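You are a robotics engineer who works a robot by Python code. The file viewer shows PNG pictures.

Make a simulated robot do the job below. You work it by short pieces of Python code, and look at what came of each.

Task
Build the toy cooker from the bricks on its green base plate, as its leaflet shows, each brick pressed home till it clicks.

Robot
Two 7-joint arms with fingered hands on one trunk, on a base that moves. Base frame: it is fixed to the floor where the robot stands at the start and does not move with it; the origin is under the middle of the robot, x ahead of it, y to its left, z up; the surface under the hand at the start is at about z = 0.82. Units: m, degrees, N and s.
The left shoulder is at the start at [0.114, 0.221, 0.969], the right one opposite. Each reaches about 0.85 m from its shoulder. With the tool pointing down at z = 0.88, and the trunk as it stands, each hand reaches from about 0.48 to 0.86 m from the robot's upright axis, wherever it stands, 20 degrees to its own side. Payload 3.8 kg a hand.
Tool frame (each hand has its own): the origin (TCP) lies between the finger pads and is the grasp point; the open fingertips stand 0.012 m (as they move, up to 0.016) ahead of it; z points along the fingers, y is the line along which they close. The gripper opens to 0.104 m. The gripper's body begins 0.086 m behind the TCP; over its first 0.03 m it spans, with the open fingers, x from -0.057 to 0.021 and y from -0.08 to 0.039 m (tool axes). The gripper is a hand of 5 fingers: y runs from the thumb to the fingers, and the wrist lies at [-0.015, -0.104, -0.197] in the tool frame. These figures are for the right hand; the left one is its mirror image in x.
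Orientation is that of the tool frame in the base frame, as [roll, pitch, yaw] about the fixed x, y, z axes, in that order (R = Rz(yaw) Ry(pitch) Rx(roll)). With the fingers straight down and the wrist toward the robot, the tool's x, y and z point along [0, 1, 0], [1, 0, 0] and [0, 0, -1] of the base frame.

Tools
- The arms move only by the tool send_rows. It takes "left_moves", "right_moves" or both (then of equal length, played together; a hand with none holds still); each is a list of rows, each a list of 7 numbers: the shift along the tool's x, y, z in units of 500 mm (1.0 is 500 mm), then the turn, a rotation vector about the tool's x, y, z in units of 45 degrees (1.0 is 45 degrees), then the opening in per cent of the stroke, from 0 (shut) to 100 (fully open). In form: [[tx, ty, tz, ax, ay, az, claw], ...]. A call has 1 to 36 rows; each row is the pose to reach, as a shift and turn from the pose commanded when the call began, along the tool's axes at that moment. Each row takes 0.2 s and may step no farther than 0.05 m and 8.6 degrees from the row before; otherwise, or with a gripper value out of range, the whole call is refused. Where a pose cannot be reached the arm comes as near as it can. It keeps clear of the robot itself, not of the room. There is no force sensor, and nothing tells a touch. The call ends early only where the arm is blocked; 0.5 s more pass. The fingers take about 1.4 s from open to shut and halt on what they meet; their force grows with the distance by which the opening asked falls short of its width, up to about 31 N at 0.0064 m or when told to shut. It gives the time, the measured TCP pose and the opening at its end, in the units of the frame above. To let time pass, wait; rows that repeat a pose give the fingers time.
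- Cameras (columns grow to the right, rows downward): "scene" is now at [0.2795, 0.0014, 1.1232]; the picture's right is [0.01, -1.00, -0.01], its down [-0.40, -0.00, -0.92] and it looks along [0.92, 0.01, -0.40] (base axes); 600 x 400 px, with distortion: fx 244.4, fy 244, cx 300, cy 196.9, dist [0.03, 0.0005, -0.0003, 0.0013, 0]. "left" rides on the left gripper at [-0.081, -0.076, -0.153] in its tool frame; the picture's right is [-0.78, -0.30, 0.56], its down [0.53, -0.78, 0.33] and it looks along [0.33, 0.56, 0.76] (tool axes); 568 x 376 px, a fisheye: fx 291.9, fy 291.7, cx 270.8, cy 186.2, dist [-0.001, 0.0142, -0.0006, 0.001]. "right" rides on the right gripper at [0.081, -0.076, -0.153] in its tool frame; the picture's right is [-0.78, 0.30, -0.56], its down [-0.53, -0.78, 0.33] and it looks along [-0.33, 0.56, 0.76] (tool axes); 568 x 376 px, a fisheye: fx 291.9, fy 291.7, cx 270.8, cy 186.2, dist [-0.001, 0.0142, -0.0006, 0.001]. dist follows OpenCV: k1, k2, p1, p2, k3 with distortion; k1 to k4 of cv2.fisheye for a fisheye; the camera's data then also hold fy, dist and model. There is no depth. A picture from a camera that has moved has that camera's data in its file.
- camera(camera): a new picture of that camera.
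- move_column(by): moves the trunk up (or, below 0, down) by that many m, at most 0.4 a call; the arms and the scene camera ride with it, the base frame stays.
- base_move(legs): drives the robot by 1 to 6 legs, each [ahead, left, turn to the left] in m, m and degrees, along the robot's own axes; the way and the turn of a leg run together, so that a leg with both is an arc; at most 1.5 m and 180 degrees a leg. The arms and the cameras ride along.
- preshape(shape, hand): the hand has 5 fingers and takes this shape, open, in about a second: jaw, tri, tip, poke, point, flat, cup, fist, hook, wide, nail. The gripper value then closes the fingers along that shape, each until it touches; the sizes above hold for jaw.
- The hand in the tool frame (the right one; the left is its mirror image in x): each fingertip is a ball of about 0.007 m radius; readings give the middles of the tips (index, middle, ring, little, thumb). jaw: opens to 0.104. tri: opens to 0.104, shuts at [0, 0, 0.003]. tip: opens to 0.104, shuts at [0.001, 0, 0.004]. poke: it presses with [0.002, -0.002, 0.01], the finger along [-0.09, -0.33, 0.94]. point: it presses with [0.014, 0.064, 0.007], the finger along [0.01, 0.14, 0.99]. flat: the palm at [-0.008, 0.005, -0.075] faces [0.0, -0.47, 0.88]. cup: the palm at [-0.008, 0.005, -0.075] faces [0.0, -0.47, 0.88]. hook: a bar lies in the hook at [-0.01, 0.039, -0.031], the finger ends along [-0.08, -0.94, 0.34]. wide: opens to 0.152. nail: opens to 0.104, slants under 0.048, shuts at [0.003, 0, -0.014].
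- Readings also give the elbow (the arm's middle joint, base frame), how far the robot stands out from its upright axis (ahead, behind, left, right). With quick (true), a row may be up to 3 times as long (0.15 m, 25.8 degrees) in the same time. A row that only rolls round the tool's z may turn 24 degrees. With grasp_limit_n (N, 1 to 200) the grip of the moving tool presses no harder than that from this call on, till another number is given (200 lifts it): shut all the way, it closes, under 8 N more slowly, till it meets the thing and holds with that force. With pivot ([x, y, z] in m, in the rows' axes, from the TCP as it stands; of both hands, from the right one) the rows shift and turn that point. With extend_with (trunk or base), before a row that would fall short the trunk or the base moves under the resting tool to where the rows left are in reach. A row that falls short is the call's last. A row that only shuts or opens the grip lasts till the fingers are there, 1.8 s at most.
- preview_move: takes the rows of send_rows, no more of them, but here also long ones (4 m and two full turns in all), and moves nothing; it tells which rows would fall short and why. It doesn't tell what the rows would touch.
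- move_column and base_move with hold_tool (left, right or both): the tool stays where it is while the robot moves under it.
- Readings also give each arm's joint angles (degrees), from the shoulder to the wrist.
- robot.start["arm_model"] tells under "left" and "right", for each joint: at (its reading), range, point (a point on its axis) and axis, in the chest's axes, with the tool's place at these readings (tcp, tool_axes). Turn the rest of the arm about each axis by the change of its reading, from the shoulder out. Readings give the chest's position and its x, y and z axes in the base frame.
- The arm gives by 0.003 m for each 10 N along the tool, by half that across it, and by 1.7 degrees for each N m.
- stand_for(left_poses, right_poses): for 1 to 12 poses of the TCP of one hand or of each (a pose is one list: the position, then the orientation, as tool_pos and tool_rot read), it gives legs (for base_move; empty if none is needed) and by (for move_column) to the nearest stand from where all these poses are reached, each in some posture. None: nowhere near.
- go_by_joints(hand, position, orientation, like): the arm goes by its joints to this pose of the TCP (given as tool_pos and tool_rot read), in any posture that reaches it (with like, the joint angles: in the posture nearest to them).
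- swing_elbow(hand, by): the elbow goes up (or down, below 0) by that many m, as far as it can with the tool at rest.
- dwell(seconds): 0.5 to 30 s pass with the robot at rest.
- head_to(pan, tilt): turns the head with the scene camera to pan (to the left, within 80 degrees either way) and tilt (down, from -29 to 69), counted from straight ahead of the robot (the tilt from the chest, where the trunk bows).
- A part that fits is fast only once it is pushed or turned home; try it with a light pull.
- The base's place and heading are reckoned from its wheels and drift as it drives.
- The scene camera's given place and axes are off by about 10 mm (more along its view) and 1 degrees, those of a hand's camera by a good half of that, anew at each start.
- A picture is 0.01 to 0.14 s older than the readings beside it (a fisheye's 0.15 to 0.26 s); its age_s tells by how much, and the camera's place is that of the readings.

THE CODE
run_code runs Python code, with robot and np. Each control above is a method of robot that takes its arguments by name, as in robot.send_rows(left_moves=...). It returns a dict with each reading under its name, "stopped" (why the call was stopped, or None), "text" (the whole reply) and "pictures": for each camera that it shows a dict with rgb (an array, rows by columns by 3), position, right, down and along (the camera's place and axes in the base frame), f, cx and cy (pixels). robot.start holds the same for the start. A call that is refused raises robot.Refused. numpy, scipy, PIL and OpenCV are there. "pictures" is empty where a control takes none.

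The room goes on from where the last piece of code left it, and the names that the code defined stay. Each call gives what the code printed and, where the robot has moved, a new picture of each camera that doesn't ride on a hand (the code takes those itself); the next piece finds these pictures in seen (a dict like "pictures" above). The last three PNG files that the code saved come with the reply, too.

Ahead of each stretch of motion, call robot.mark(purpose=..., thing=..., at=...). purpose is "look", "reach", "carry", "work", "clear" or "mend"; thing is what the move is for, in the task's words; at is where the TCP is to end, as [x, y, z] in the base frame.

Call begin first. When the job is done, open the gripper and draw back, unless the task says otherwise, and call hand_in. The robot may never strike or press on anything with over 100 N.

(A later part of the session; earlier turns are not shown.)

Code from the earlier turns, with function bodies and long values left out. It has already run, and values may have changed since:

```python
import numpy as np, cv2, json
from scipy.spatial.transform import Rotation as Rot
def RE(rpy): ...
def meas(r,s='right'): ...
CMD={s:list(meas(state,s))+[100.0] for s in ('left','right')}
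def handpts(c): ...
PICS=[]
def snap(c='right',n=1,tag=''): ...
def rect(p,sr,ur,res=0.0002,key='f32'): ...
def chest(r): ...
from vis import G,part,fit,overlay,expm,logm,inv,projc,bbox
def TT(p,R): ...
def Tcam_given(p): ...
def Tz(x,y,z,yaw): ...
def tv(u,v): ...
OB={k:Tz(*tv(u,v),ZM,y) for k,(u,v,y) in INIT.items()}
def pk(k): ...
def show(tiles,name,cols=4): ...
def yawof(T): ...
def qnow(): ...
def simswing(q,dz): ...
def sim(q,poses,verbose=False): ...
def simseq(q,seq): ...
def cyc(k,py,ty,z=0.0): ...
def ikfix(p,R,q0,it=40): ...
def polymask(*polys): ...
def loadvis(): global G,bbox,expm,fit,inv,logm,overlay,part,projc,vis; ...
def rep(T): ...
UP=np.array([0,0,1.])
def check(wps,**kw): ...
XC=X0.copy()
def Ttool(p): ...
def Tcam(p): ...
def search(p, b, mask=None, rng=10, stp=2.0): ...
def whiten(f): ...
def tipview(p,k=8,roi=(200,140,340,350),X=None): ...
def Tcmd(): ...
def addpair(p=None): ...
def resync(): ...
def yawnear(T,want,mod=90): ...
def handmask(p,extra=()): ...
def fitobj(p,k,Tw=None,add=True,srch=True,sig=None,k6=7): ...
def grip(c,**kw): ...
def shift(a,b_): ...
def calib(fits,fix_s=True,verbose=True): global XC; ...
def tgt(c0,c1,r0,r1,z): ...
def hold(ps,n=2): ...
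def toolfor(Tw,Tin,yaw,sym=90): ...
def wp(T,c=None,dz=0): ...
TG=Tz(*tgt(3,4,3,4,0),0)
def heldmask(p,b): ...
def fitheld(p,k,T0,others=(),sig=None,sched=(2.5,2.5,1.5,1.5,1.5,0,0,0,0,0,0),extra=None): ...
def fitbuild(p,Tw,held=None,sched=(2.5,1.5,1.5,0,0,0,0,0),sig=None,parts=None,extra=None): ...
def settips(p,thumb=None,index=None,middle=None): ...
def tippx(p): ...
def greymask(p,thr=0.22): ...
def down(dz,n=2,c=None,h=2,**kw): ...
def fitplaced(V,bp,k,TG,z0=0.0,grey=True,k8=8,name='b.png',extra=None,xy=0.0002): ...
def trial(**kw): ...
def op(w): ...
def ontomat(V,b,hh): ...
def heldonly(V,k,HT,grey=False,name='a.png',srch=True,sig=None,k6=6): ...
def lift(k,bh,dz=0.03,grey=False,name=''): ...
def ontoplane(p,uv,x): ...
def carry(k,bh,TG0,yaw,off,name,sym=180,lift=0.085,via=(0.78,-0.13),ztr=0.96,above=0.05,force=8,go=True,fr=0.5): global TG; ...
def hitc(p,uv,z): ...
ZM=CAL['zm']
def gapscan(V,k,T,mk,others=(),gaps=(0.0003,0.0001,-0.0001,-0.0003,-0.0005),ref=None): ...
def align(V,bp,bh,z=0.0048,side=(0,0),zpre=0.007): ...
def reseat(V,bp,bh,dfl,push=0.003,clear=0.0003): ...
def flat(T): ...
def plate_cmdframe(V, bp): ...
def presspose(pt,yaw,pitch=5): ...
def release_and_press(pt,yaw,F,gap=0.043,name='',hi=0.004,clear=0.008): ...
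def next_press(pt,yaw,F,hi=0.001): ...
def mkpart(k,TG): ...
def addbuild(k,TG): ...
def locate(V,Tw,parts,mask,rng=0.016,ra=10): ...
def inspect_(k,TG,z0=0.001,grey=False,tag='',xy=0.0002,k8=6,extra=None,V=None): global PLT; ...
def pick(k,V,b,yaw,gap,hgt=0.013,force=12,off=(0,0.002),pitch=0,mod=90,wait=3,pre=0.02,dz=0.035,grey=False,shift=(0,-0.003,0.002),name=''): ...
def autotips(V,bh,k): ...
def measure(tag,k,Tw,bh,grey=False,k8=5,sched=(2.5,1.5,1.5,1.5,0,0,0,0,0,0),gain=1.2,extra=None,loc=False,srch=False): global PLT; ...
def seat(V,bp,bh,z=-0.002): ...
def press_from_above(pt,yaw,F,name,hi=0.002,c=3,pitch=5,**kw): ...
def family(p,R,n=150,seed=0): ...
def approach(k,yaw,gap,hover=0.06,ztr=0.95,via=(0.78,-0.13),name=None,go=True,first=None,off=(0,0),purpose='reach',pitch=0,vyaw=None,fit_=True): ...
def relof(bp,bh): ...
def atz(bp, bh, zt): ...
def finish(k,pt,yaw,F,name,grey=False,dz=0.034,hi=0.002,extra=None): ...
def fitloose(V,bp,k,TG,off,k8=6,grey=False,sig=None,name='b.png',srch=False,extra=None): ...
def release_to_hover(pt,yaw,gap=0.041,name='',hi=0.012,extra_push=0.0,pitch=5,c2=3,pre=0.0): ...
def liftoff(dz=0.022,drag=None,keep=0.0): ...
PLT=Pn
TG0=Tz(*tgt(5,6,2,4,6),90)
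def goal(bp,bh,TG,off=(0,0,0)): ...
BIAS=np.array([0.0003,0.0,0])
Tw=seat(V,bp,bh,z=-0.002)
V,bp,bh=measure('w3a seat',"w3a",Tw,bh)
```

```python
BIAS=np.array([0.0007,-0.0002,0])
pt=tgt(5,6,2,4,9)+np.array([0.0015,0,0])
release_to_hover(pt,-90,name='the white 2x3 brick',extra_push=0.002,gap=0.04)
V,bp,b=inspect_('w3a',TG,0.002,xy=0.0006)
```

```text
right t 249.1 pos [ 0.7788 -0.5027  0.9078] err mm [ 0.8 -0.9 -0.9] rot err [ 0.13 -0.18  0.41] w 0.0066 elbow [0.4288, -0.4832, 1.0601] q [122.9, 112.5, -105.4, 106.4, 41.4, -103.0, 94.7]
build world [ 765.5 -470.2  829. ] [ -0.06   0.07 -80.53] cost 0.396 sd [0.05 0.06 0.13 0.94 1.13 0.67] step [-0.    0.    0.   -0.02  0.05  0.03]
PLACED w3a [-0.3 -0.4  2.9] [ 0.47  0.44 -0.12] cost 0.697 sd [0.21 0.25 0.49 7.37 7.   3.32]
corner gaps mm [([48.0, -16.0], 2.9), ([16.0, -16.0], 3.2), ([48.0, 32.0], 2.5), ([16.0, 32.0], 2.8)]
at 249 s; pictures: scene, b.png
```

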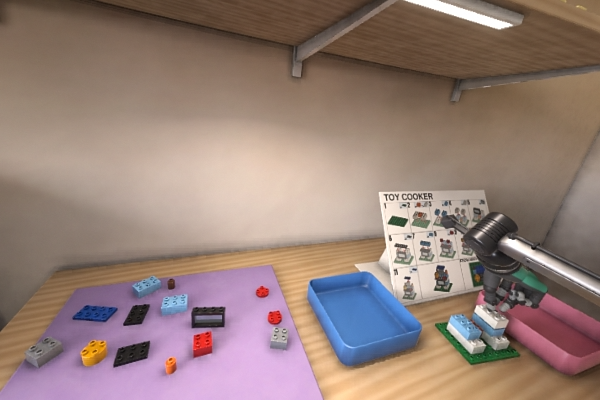

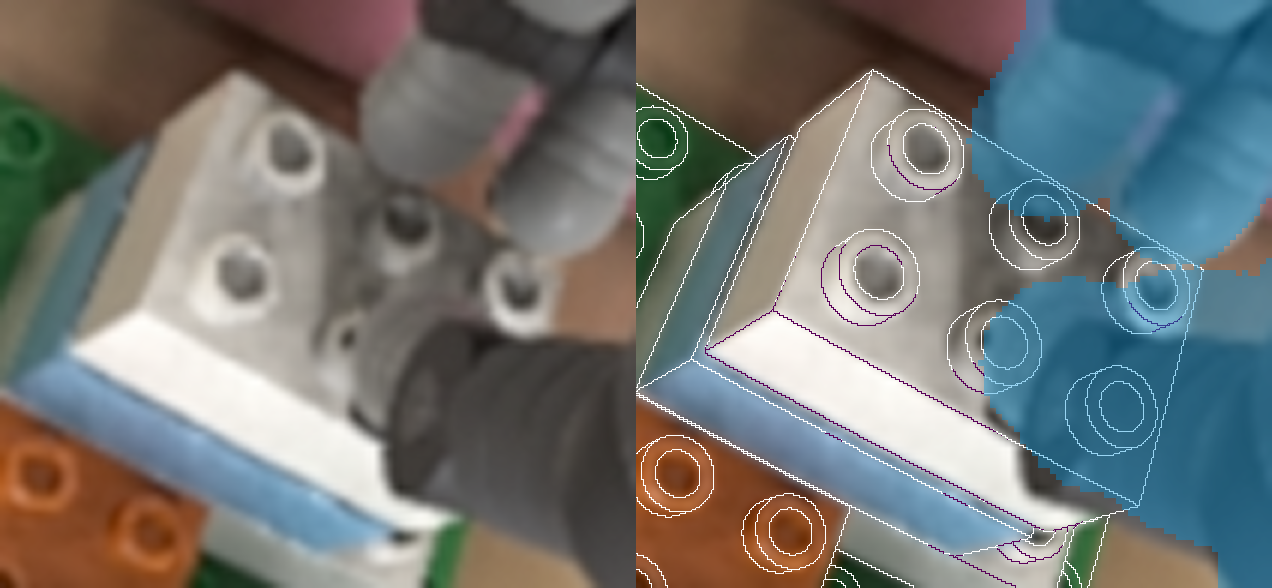

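```python
V,bp,b=finish('w3a',pt,-90,52,'the white 2x3 brick')
```

```text
right t 251.0 pos [ 0.78   -0.4972  0.8962] err mm [ 1.1  4.7 13.5] rot err [-0.03 -1.02  0.13] w 0.0049 elbow [0.4301, -0.48, 1.0559] q [123.8, 112.4, -108.8, 106.2, 40.7, -101.2, 97.0]
press: tcp over nominal contact mm [ 1.1  4.7 -2.1] [0.0079, 0.0064, 0.0031] [-0.0004, 0.001, -0.0016]
right t 252.7 pos [ 0.7804 -0.4974  0.9304] err mm [ 0.4 -0.2  0.2] rot err [ 0.12 -0.08 -0.07] w 0.0032 elbow [0.4348, -0.478, 1.0653] q [123.8, 111.2, -103.0, 106.3, 41.9, -106.4, 93.3]
build world [ 765.3 -474.6  826. ] [ -0.09  -0.13 -80.54] cost 0.401 sd [0.05 0.08 0.16 1.12 1.27 0.75] step [ 0.   -0.   -0.   -0.03  0.02 -0.04]
PLACED w3a [ 0.1 -0.1 -0.2] [ 0.6  -0.25 -0.27] cost 0.445 sd [0.13 0.14 0.27 5.48 4.9  2.61]
corner gaps mm [([48.0, -16.0], -0.4), ([16.0, -16.0], -0.1), ([48.0, 32.0], -0.2), ([16.0, 32.0], 0.1)]
at 253 s; pictures: scene, b.png
```

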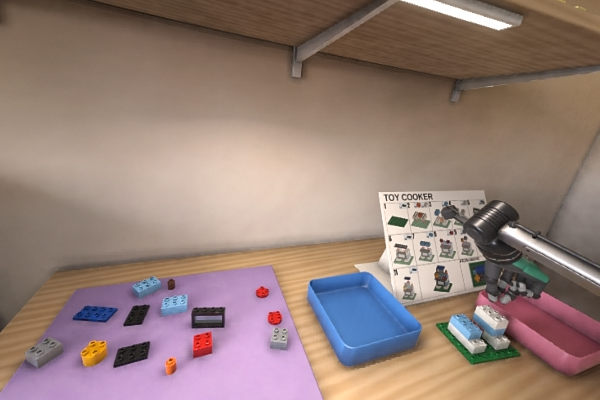

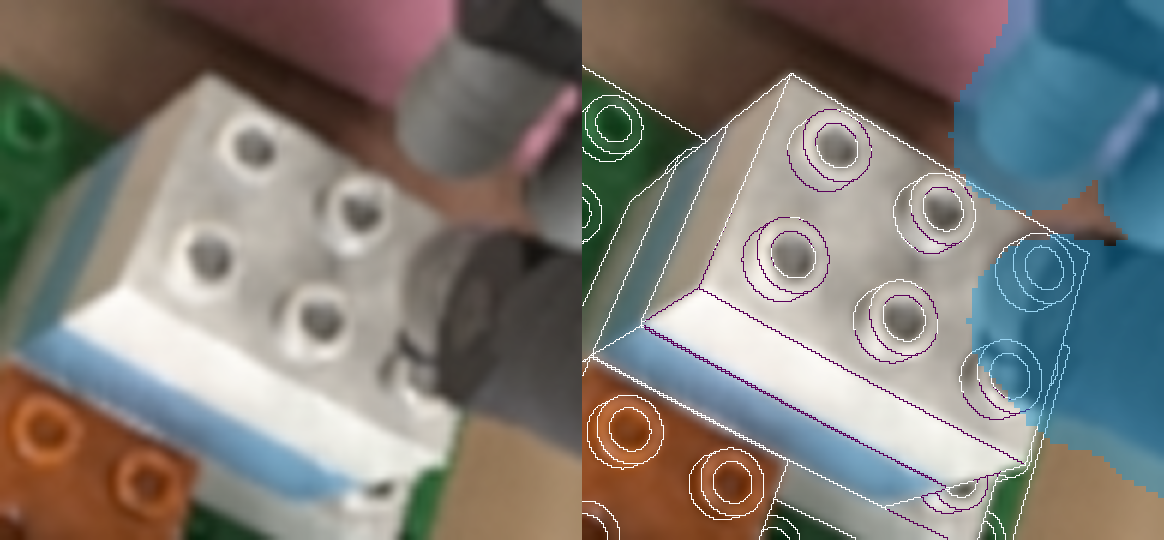

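```python
addbuild('w3a',TG);PLT[2,3]=0.8277
for vy in (0,15):
    approach('w3b',yawnear(OB['w3b'],82,90),0.05,name='second white 2x3 brick',off=(0,0.002),hover=0.055,via=(0.74,-0.12),ztr=0.965,vyaw=vy,go=False)
```

```text
28 bad 0 minelbow 1.066 margin 5 end elbow [ 0.642 -0.1    1.137] q [ 109   14 -101   97   75  -48   37]
every row is in reach
30 bad 0 minelbow 1.063 margin 6 end elbow [ 0.641 -0.1    1.142] q [ 110   13 -102   97   76  -47   37]
every row is in reach
at 253 s; pictures: scene
```

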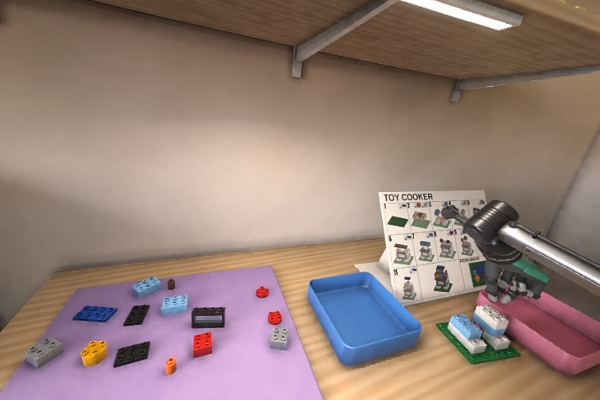

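```python
V,b=approach('w3b',yawnear(OB['w3b'],82,90),0.05,name='second white 2x3 brick',off=(0,0.002),hover=0.055,via=(0.74,-0.12),ztr=0.965,vyaw=0)
```

```text
28 bad 0 minelbow 1.066 margin 5 end elbow [ 0.642 -0.1    1.137] q [ 109   14 -101   97   75  -48   37]
every row is in reach
right t 258.5 pos [0.56   0.3207 0.886 ] err mm [ 0.8  1.  -0.6] rot err [-0.2   0.03  0.03] w 0.0502 elbow [0.6395, -0.1011, 1.1401] q [109.3, 13.5, -101.9, 97.0, 75.6, -47.4, 37.0]
w3b world [557.5 316.5 832.7] [ 0.01 -0.09 -8.11] tool [ 0.8 -2.9 53. ] [-179.87    0.18 -179.29] cost 0.564 step 0.01
at 259 s; pictures: scene, a.png
```

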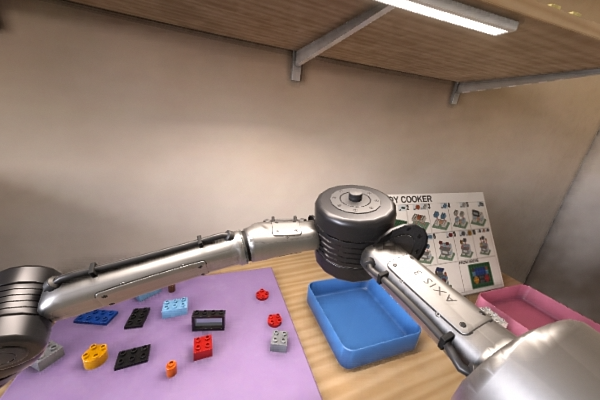

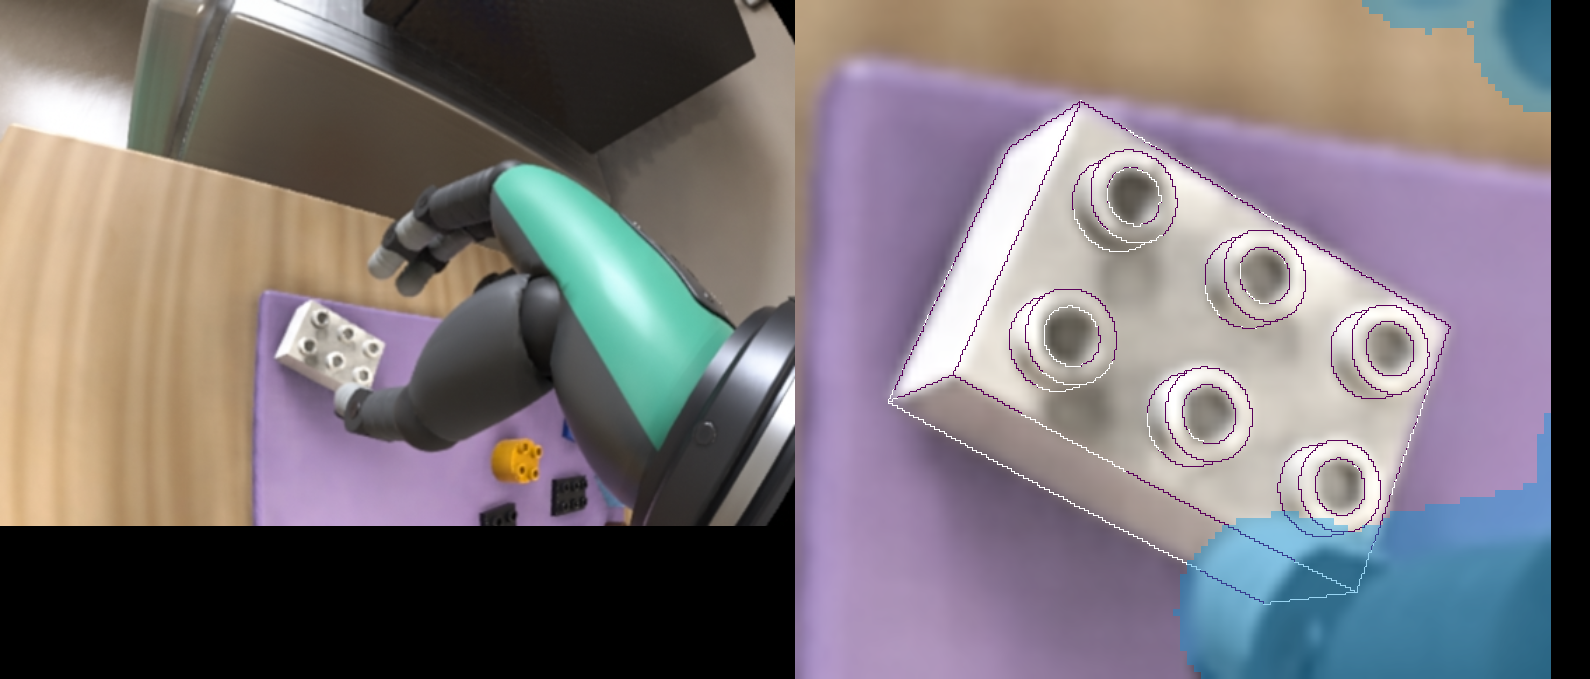

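```python
Vl,bh=pick('w3b',V,b,82,0.044,hgt=0.0145,force=12,off=(0,0.001),grey=False,mod=90,name='second white 2x3 brick')
TG0=Tz(*tgt(1,2,2,4,6),90)
carry('w3b',bh,TG0,yawof(PLT),off=(0,0,0.012),name='x',sym=180,fr=0.5,via=(0.74,-0.12),lift=0.055,ztr=0.965,above=0.04,force=8,go=False)
```

```text
grasp at [0.559  0.3186 0.8461] 81.9
right t 261.7 pos [0.5596 0.3176 0.8464] err mm [ 0.6 -1.   0.3] rot err [-0.07  0.21  0.34] w 0.0253 elbow [0.6439, -0.0962, 1.1187] q [105.4, 13.1, -104.4, 96.5, 69.8, -45.1, 39.9]
[[0.0087, 0.0174, 0.0036], [-0.0087, 0.0191, 0.0034], [-0.0001, -0.0233, 0.0027]]
right t 263.2 pos [0.559  0.3188 0.8798] err mm [-0.   0.2 -1.3] rot err [-0.07  0.21  0.34] w 0.0254 elbow [0.6432, -0.1, 1.1394] q [109.4, 13.7, -102.2, 97.6, 74.7, -47.4, 38.2]
[[0.0087, 0.0174, 0.0036], [-0.0087, 0.0191, 0.0034], [-0.0001, -0.0233, 0.0027]]
held w3b tool [ 0.7 -2.3 12.4] [179.08   0.95 178.79] cost 0.624 sd [0.17 0.34 0.39 7.7  4.79 3.21] step [ 0.02  0.03 -0.04  0.33 -0.15  0.25]
29 bad 0 minelbow 1.062 margin 1 end elbow [ 0.437 -0.48   1.063] q [ 124  111 -110  113   47 -106  106]
every row is in reach
at 263 s; pictures: scene, a.png
```

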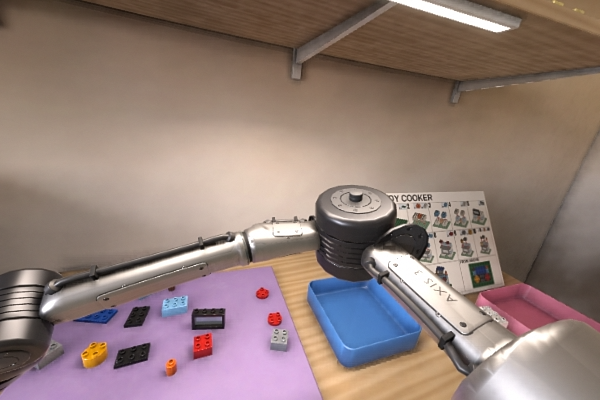

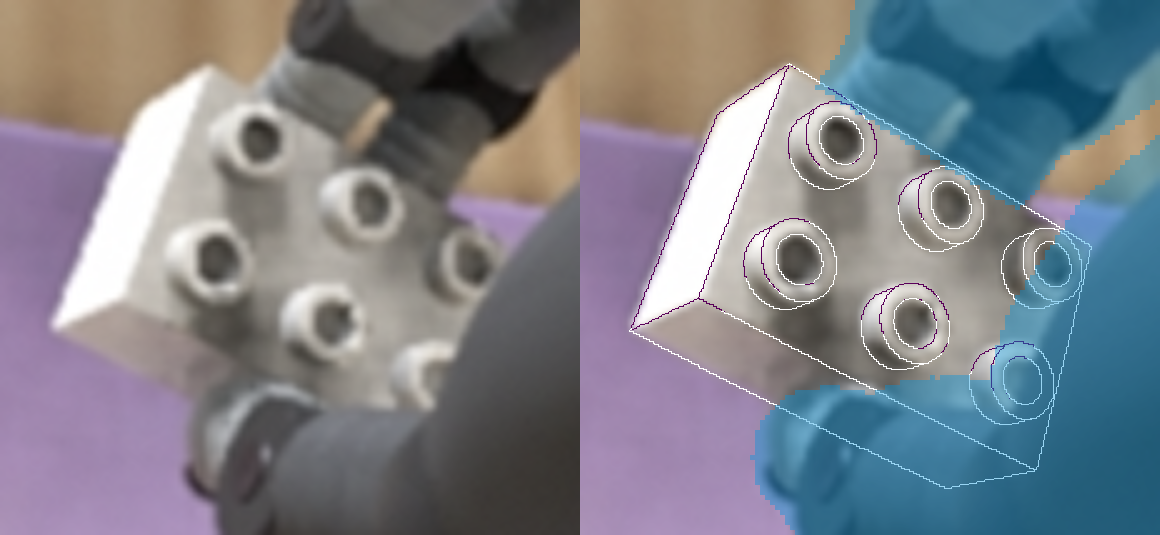

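```python
carry('w3b',bh,TG0,yawof(PLT),off=(0,0,0.012),name='second white 2x3 brick',sym=180,fr=0.45,via=(0.74,-0.12),lift=0.055,ztr=0.965,above=0.04,force=8)
V,bp,bh=measure('w3b over',"w3b",PLT,bh,grey=False,loc=True)
```

```text
30 bad 0 minelbow 1.061 margin 1 end elbow [ 0.437 -0.48   1.061] q [ 125  111 -111  113   46 -107  105]
every row is in reach
right t 269.4 pos [ 0.7674 -0.4447  0.8905] err mm [ 0.  -0.8 -0.1] rot err [-0.19 -0.06  0.04] w 0.0253 elbow [0.4335, -0.4802, 1.0726] q [118.1, 110.5, -105.0, 112.8, 48.3, -105.2, 106.5]
build world [ 765.  -473.6  827.3] [  0.15   0.87 -80.54] cost 0.247 sd [0.06 0.06 0.12 1.52 1.41 0.78] step [-0.   -0.    0.   -0.07  0.07 -0.06]
held w3b tool [ 0.5 -2.  12.8] [-179.54    0.72  178.56] cost 0.561 sd [0.17 0.21 0.34 6.54 5.77 3.68] step [-0.02  0.02  0.04  1.   -0.03  0.44]
REL (plate axes) [ 1.  -2.3 10.3] [-0.01 -2.28  0.12]
at 269 s; pictures: scene, b.png
```

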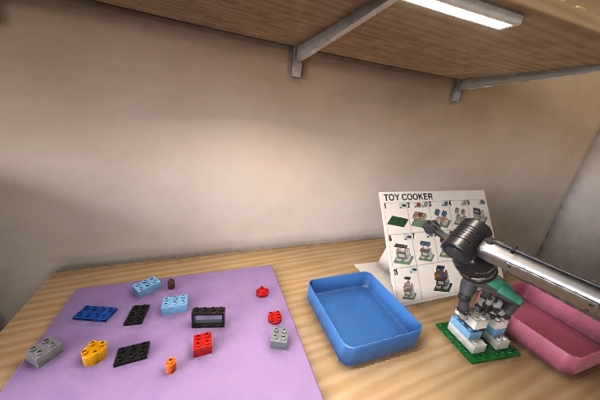

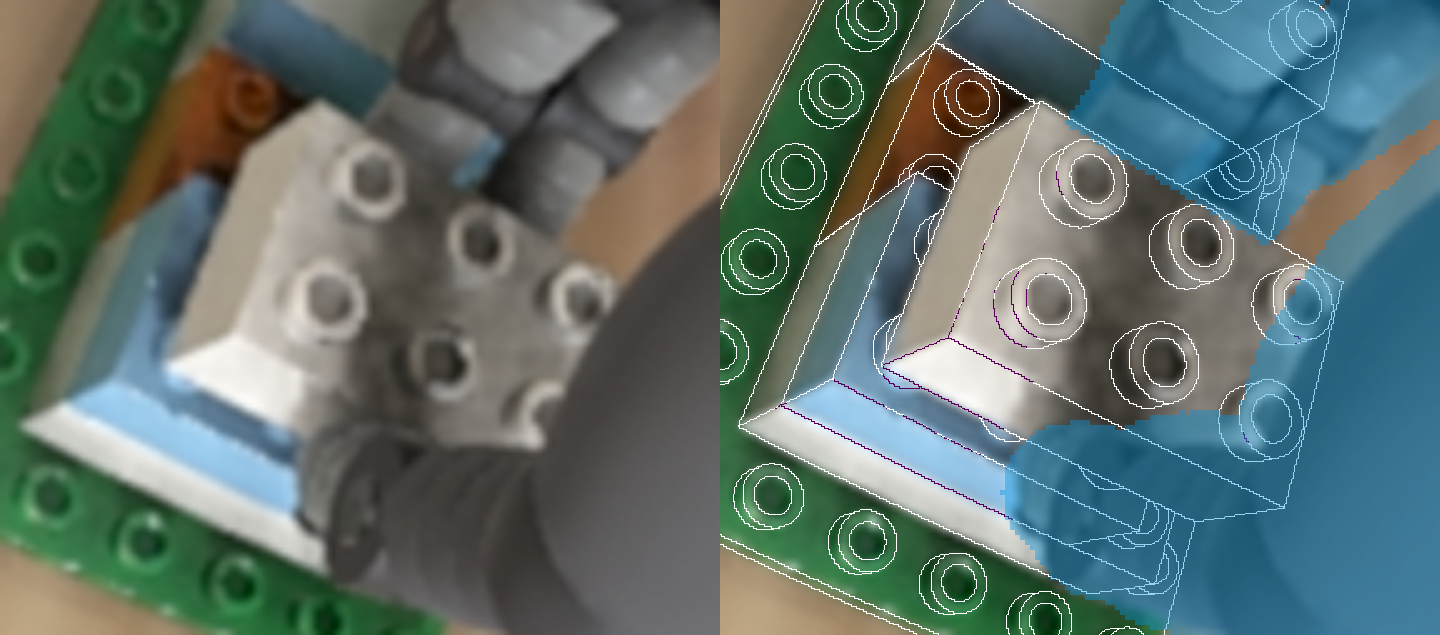

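```python
Tw=align(V,bp,bh,z=0.0045,zpre=0.007)
V,bp,bh=measure('w3b al',"w3b",Tw,bh)
```

```text
right t 270.5 pos [ 0.77   -0.4436  0.8851] err mm [0.5 0.1 0.4] rot err [-0.08  0.01  0.08] w 0.0259 elbow [0.4335, -0.4802, 1.0726] q [118.4, 110.5, -105.3, 111.4, 50.2, -103.7, 106.0]
build world [ 767.3 -474.8  827.6] [  0.11   0.4  -80.5 ] cost 0.239 sd [0.06 0.06 0.12 1.59 2.08 0.75] step [-0.   -0.    0.   -0.12 -0.19  0.03]
held w3b tool [ 0.5 -2.  12.8] [179.71  -0.   178.13] cost 0.562 sd [0.14 0.17 0.32 5.97 5.16 3.5 ] step [ 0.01  0.03  0.01  1.16 -0.39  0.29]
REL (plate axes) [0.3 0.1 5.1] [0.79 1.05 0.61]
at 271 s; pictures: scene, b.png
```

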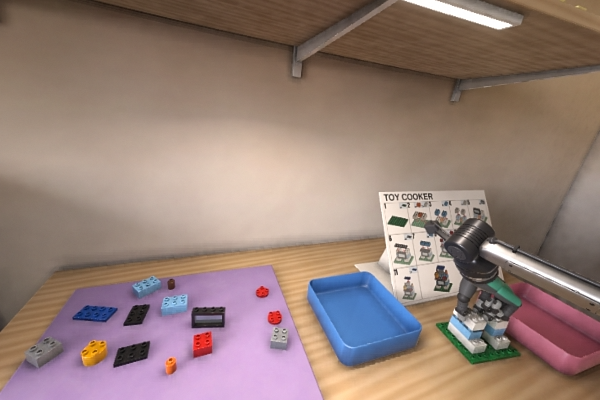

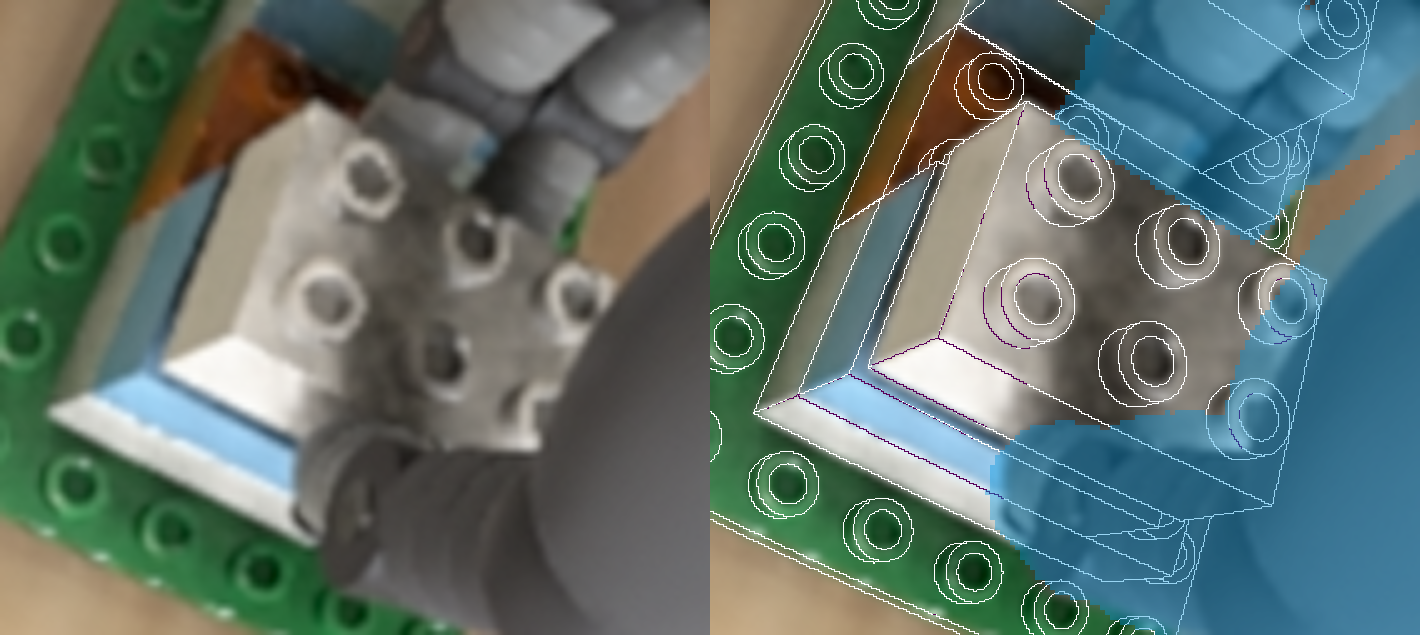

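```python
def soft(bp,bh,f=0.6,hz=0.008):
    # trust only part of the measured tilt and turn
    rel=inv(bp['T']@TG)@bh['T'];c=rel[:3,:3]@[0,0,hz]+rel[:3,3];R=Rot.from_rotvec(Rot.from_matrix(rel[:3,:3]).as_rotvec()*f).as_matrix()
    return dict(bh,T=bp['T']@TG@TT(c-R@[0,0,hz],R))
bh2=soft(bp,bh,0.6)
robot.mark(purpose='work',thing='press the second white 2x3 brick onto its studs',at=[float(x) for x in goal(bp,bh2,TG)[:3,3]])
Tw=seat(V,bp,bh2,z=-0.002)
V,bp,bh=measure('w3b seat',"w3b",Tw,bh)
```

```text
right t 272.0 pos [ 0.7696 -0.4434  0.8815] err mm [0.2 0.5 3.9] rot err [-0.18 -0.46 -0.07] w 0.0264 elbow [0.4402, -0.4809, 1.0729] q [117.8, 110.0, -105.9, 111.2, 49.8, -103.5, 107.2]
build world [ 766.7 -473.9  828.3] [ -0.07   0.37 -80.56] cost 0.240 sd [0.06 0.06 0.12 1.63 2.1  0.76] step [-0.   -0.    0.   -0.03 -0.04  0.01]
held w3b tool [ 0.1 -1.6 12.5] [-179.66    1.    178.51] cost 0.537 sd [0.17 0.2  0.37 6.55 6.23 3.8 ] step [ 0.01  0.02 -0.02  0.27  0.   -0.03]
REL (plate axes) [ 0.5 -0.4  2.2] [-0.   -0.02 -0.3 ]
at 272 s; pictures: scene, b.png
```

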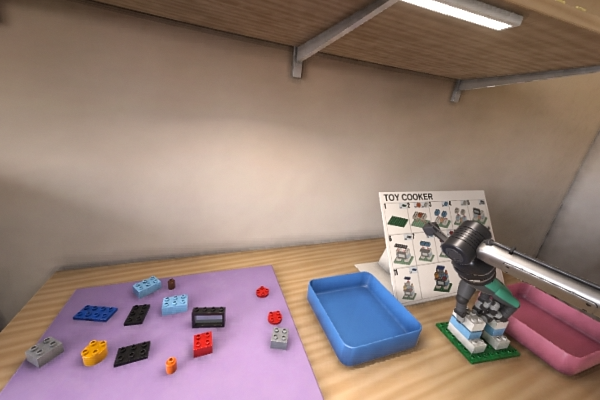

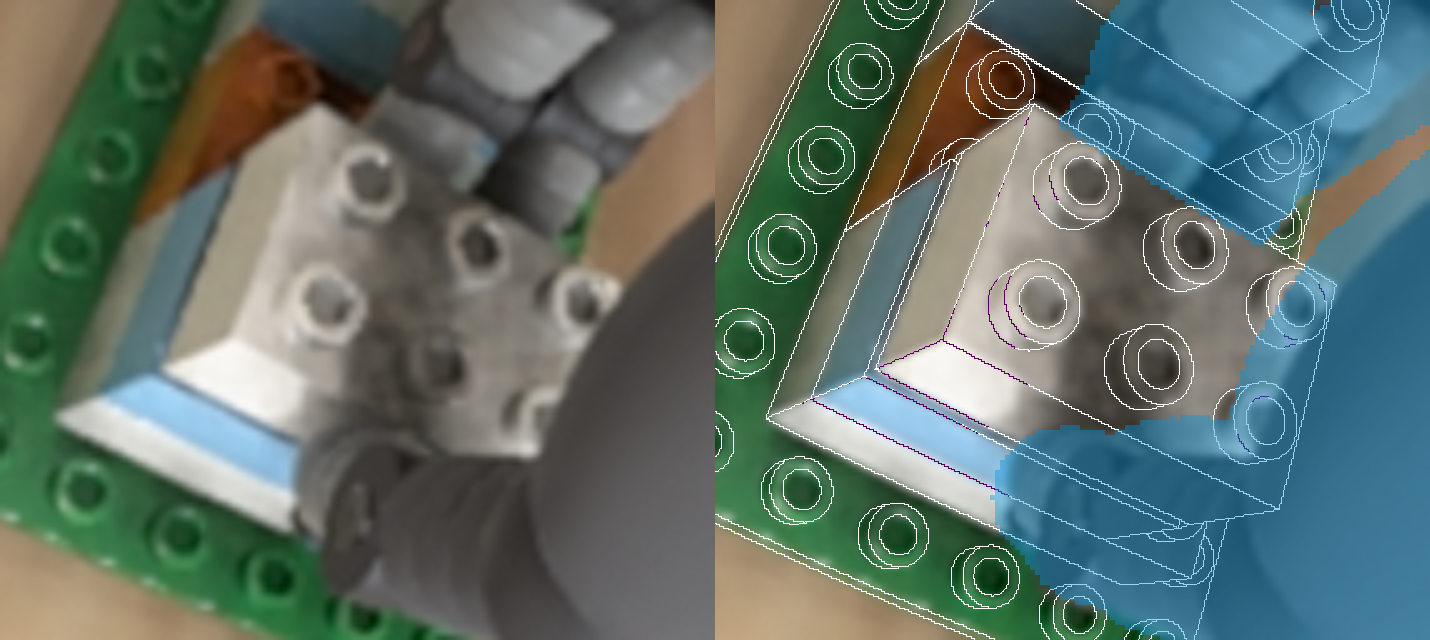

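```python
pt=tgt(1,2,2,4,9)+np.array([0.001,0,0])
release_to_hover(pt,-90,name='the second white 2x3 brick',extra_push=0.0015,gap=0.039,pitch=2.5)
V,bp,b=inspect_('w3b',TG,0.002,xy=0.0006)
```

```text
right t 276.5 pos [ 0.77   -0.4417  0.9098] err mm [0.5 0.3 0.2] rot err [ 0.    0.   -0.14] w 0.0113 elbow [0.4432, -0.4797, 1.0712] q [120.0, 109.2, -104.2, 112.8, 47.4, -108.4, 103.8]
build world [ 765.7 -473.4  828.2] [  0.15   0.47 -80.54] cost 0.246 sd [0.06 0.07 0.13 1.74 2.3  0.88] step [-0.   -0.01 -0.   -0.39  0.23 -0.32]
PLACED w3b [0.1 0.3 1.8] [-0.49  0.15 -0.21] cost 0.547 sd [0.18 0.19 0.39 6.6  5.55 2.91]
corner gaps mm [([-48.0, 32.0], 2.0), ([-16.0, 32.0], 1.7), ([-48.0, -16.0], 1.9), ([-16.0, -16.0], 1.6)]
at 277 s; pictures: scene, b.png
```

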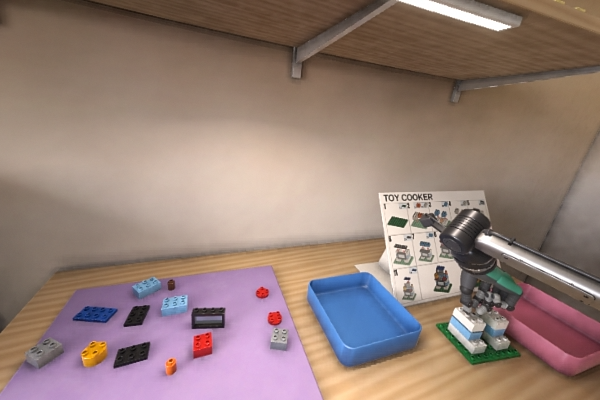

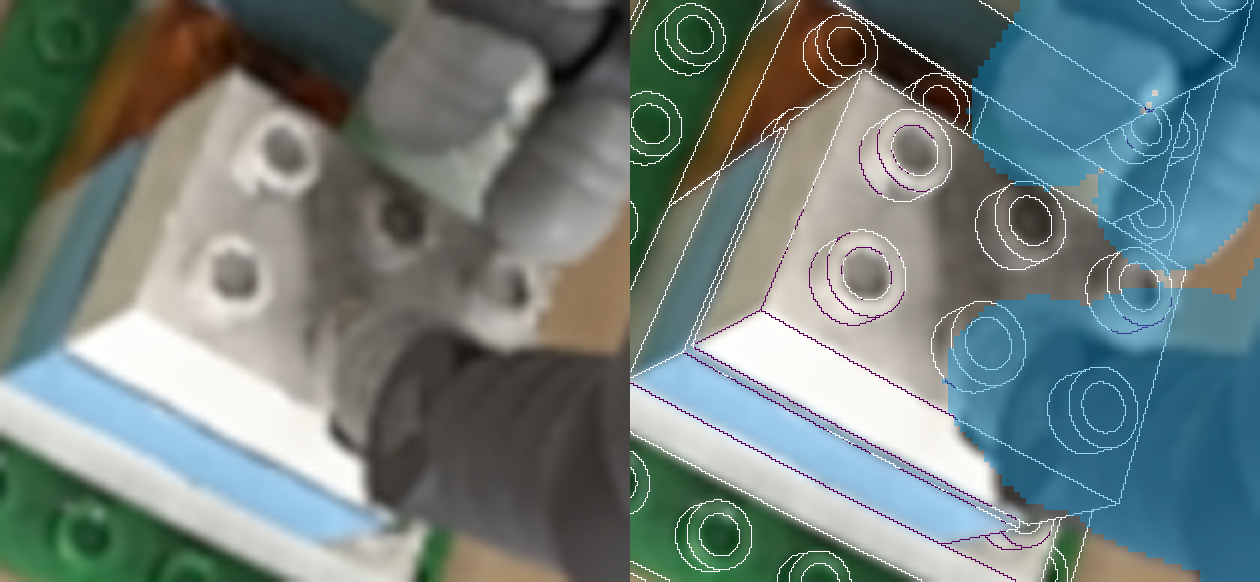

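```python
def finish(k,pt,yaw,F,name,grey=False,dz=0.034,hi=0.002,extra=None,pitch=2.5,c=3):
    r=press_from_above(pt,yaw,F,name,hi=hi,pitch=pitch,c=c,grasp_limit_n=200)
    p=meas(r)[0];pc=presspose(pt,yaw)[0];print('press: tcp over nominal contact mm',np.round((p-pc)*1000,1),[r['right_fingertips'][i] for i in (0,1,4)])
    robot.mark(purpose='clear',thing=name,at=[float(x) for x in p+dz*UP])
    liftoff(dz)
    return inspect_(k,TG,grey=grey,extra=extra)
V,bp,b=finish('w3b',pt,-90,52,'the second white 2x3 brick')
```

```text
right t 278.5 pos [ 0.7703 -0.4415  0.8984] err mm [ 1.8  0.  16.5] rot err [-0.61 -1.82 -0.37] w 0.0027 elbow [0.4393, -0.4791, 1.0736] q [118.4, 109.6, -105.6, 113.2, 46.2, -105.6, 106.5]
press: tcp over nominal contact mm [1.8 0.  0.9] [[0.0082, 0.0051, 0.0026], [-0.0087, 0.007, 0.0031], [0.0007, -0.0034, 0.002]]
right t 280.4 pos [ 0.7717 -0.4408  0.9323] err mm [ 1.4  0.7 -0.1] rot err [-0.02  0.1  -0.16] w 0.0031 elbow [0.4469, -0.478, 1.0733] q [121.9, 108.6, -101.9, 112.4, 47.7, -111.6, 101.3]
build world [ 766.5 -473.   828.3] [ -0.1   0.2 -80.4] cost 0.275 sd [0.06 0.07 0.13 1.61 2.37 0.95] step [-0.01  0.    0.01 -0.    0.06 -0.03]
PLACED w3b [ 0.1  0.1 -0.2] [ 0.5   0.18 -0.06] cost 0.454 sd [0.14 0.13 0.25 5.17 4.42 2.41]
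corner gaps mm [([-48.0, 32.0], -0.2), ([-16.0, 32.0], 0.1), ([-48.0, -16.0], -0.4), ([-16.0, -16.0], -0.1)]
at 280 s; pictures: scene, b.png
```

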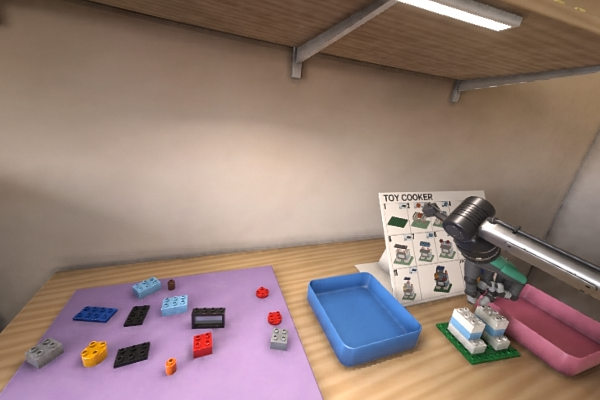

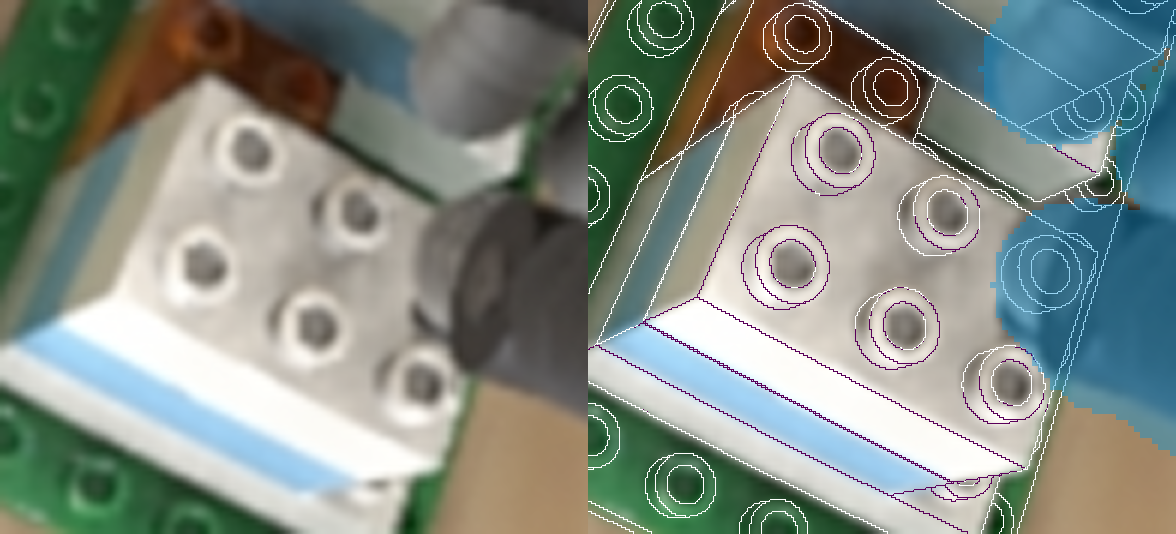

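```python
addbuild('w3b',TG);PLT[2,3]=0.8277
robot.mark(purpose='reach',thing='window',at=[float(OB['win'][0,3]),float(OB['win'][1,3]),ZM+0.039])
state=robot.preshape(shape='tip',hand='right');print(state['right_fingertips'],state['right_width'],state['right_tool_pos'])
CMD['right'][2]=100.0
approach('win',yawnear(OB['win'],2,90),0.04,name='window',off=(0,0.001),hover=0.075,via=(0.78,-0.16),ztr=0.96,go=False)
```

```text
[[0.0011, 0.058, 0.0027], [-0.0096, -0.0039, -0.0454], [-0.0255, -0.0067, -0.0557], [-0.0364, -0.0077, -0.0614], [0.0005, -0.0583, 0.0018]] 0.0931 [0.7718, -0.4408, 0.9322]
19 bad 0 minelbow 1.074 margin 1 end elbow [ 0.658 -0.23   1.129] q [108  39 -98 104  57 -86  93]
every row is in reach
at 281 s; pictures: scene
```

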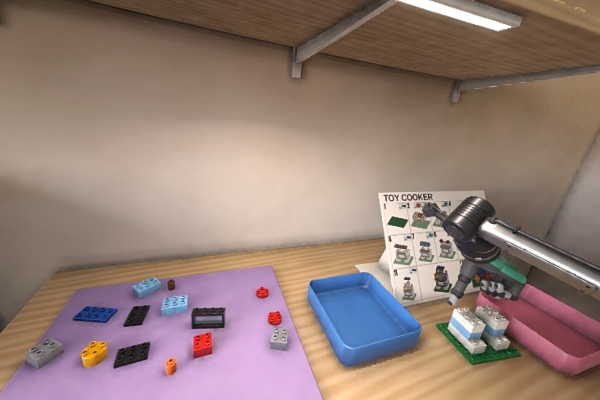

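```python
V,b=approach('win',yawnear(OB['win'],2,90),0.036,name='window',off=(0,0.001),hover=0.075,via=(0.78,-0.16),ztr=0.96,vyaw=-28)
print(state['right_fingertips'])
```

```text
19 bad 0 minelbow 1.074 margin 1 end elbow [ 0.656 -0.228  1.143] q [ 112   39 -102  104   60  -84   94]
every row is in reach
right t 285.5 pos [0.7822 0.1173 0.9071] err mm [0.4 0.6 0.5] rot err [ 0.1   0.   -0.04] w 0.0363 elbow [0.6552, -0.2269, 1.1454] q [113.2, 39.0, -103.1, 104.3, 60.4, -83.3, 94.0]
win world [781.1 116.4 830.5] [-0.46 -0.16 91.95] tool [-1.1 -1.3 76.1] [179.4   -0.05   0.08] cost 0.173 step 0.05
[[-0.0006, 0.0253, 0.0043], [-0.0087, -0.0039, -0.0463], [-0.0252, -0.0073, -0.0546], [-0.0355, -0.0082, -0.0606], [-0.0005, -0.026, 0.0035]]
at 285 s; pictures: scene, a.png
```

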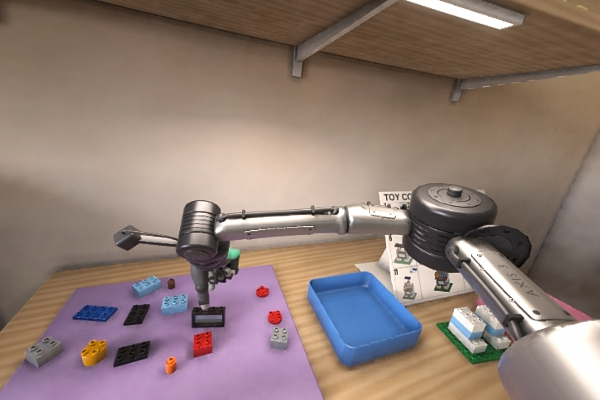

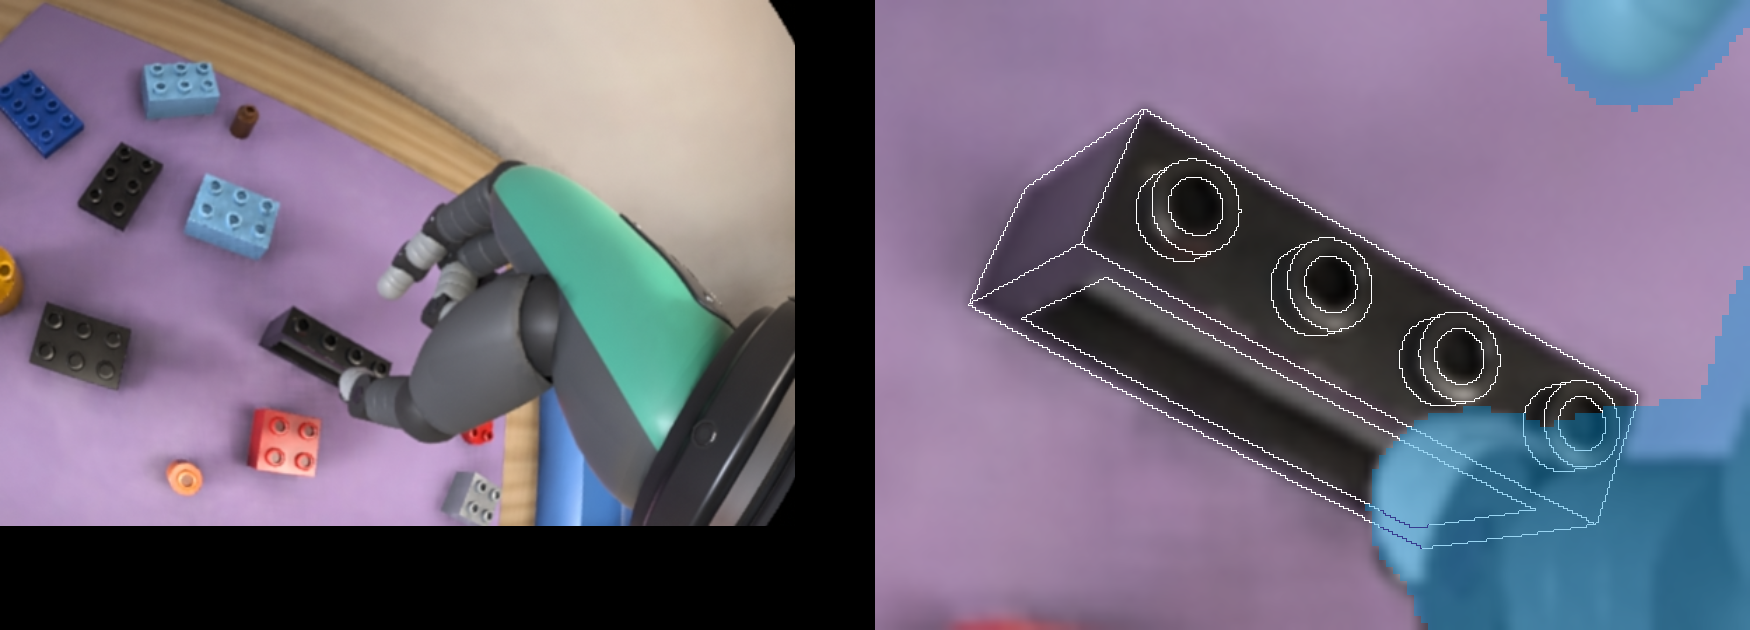

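```python
Tw_=ontomat(V,b,6*G['hp']);print(rep(Tw_))
ims=[]
for p in PICS:
    if p['cam']!='right':continue
    T=inv(Tcam(p))@Tw_
    if T[2,3]<0.03 or np.linalg.norm(T[:3,3])>0.32: continue
    roi=bbox(p,T,pk('win'),8)
    if roi[2]-roi[0]<40 or roi[3]-roi[1]<30: continue
    im,ov=overlay(p,[dict(T=T,parts=pk('win'))],roi,4,None,1.8);ims.append(im);print(p['tag'],roi,np.round((inv(T))[:3,3],3))
show(ims[-12:],'a.png',4)
```

```text
[780.1 116.  831.6] [ 0.    0.   91.96]
orange at grasp [381, 226, 454, 317] [0.006 0.258 0.159]
orange gripped [377, 226, 450, 317] [0.005 0.257 0.163]
orange gripped settled [378, 227, 450, 317] [0.005 0.257 0.163]
w4b hover [82, 147, 198, 212] [0.03  0.073 0.213]
w4b gripped [82, 106, 226, 192] [0.029 0.073 0.167]
w4b hover [88, 137, 208, 206] [0.034 0.077 0.206]
w4b gripped [92, 88, 238, 179] [0.035 0.081 0.162]
w4b lifted [89, 114, 216, 191] [0.033 0.083 0.19 ]
after slip 2 [89, 114, 216, 191] [0.033 0.083 0.19 ]
w4b gripped [107, 68, 248, 166] [0.036 0.098 0.163]
w4b lift6 [108, 76, 246, 171] [0.038 0.097 0.168]
w4b hover across [266, 129, 336, 233] [-0.089  0.159  0.202]
w4b gripped [289, 100, 371, 214] [-0.096  0.159  0.162]
w4b lift8 [286, 103, 366, 216] [-0.094  0.158  0.167]
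w4c hover [95, 137, 148, 273] [-0.051  0.017  0.202]
w4c lifted [92, 131, 145, 272] [-0.051  0.014  0.195]
lb1 hover [52, 36, 158, 107] [0.019 0.153 0.2  ]
lb1 lifted [51, 30, 159, 103] [0.019 0.153 0.195]
win hover [176, 209, 292, 290] [0.074 0.073 0.222]
at 285 s; pictures: none, as the robot has not moved
```

```python
show([ims[i] for i in (4,9,12,14,16,0)],'a.png',3)
from PIL import Image;print(Image.open('a.png').size)
```

```text
(1728, 1088)
at 285 s; pictures: a.png
```

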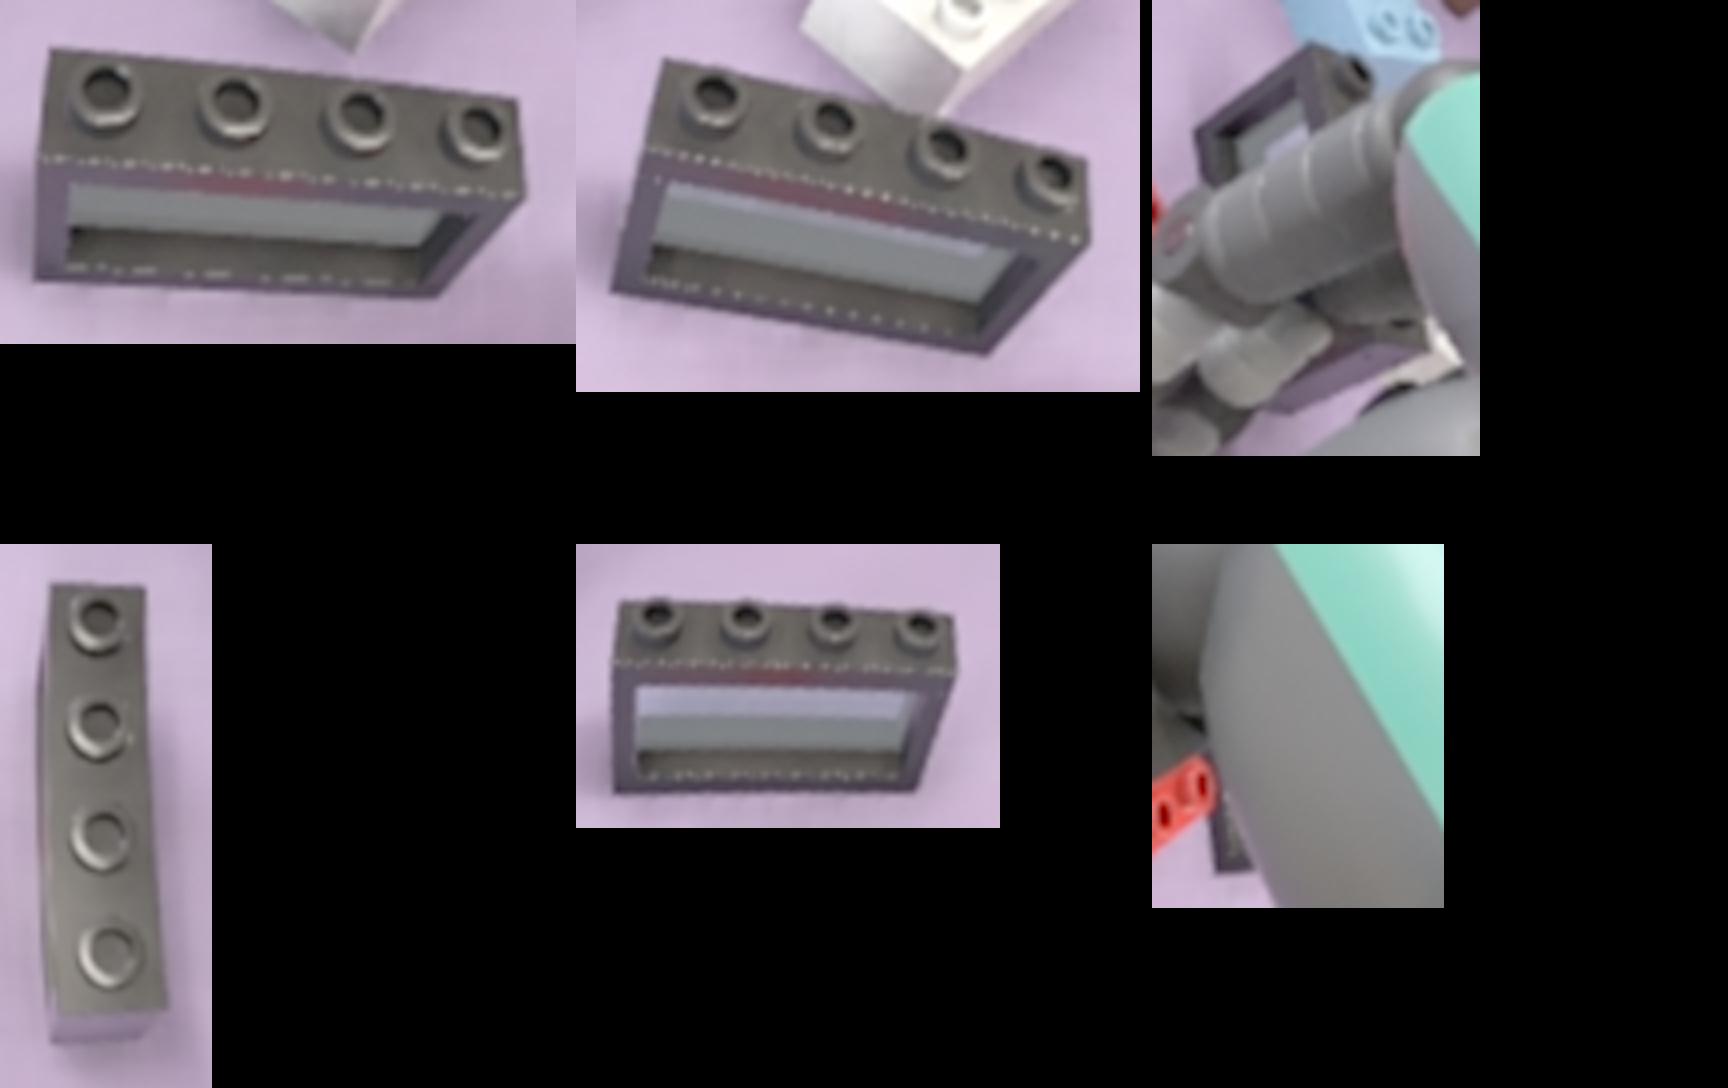

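```python
Vl,bh=pick('win',V,b,2,0.028,hgt=0.0396,force=10,off=(0,0.0005),grey=False,mod=90,name='window',shift=(0,0,0),pre=0.015,dz=0.035)
```

```text
grasp at [0.7806 0.116  0.8712] 2.0
right t 288.2 pos [0.7811 0.1158 0.8709] err mm [ 0.5 -0.2 -0.3] rot err [0.2  0.01 0.04] w 0.0127 elbow [0.6613, -0.2263, 1.1321] q [110.5, 38.7, -105.8, 104.5, 57.0, -80.6, 96.9]
[[0.0011, 0.0116, 0.0042], [-0.0085, -0.0038, -0.0524], [0.0001, -0.0159, 0.0017]]
right t 289.8 pos [0.7825 0.1159 0.9068] err mm [ 1.9 -0.1  0.6] rot err [0.2  0.01 0.04] w 0.012 elbow [0.6538, -0.2296, 1.1436] q [113.0, 39.2, -102.9, 104.7, 60.1, -83.5, 94.2]
[[0.0011, 0.0116, 0.0042], [-0.008, -0.0021, -0.0581], [0.0001, -0.0147, 0.0034]]
held win tool [ 0.3 -0.7 39.9] [-179.43   -0.08   -0.9 ] cost 0.134 sd [0.11 0.18 0.37 2.59 2.56 1.87] step [ 0.    0.01  0.03 -0.07  0.08 -0.07]
at 290 s; pictures: scene, a.png
```

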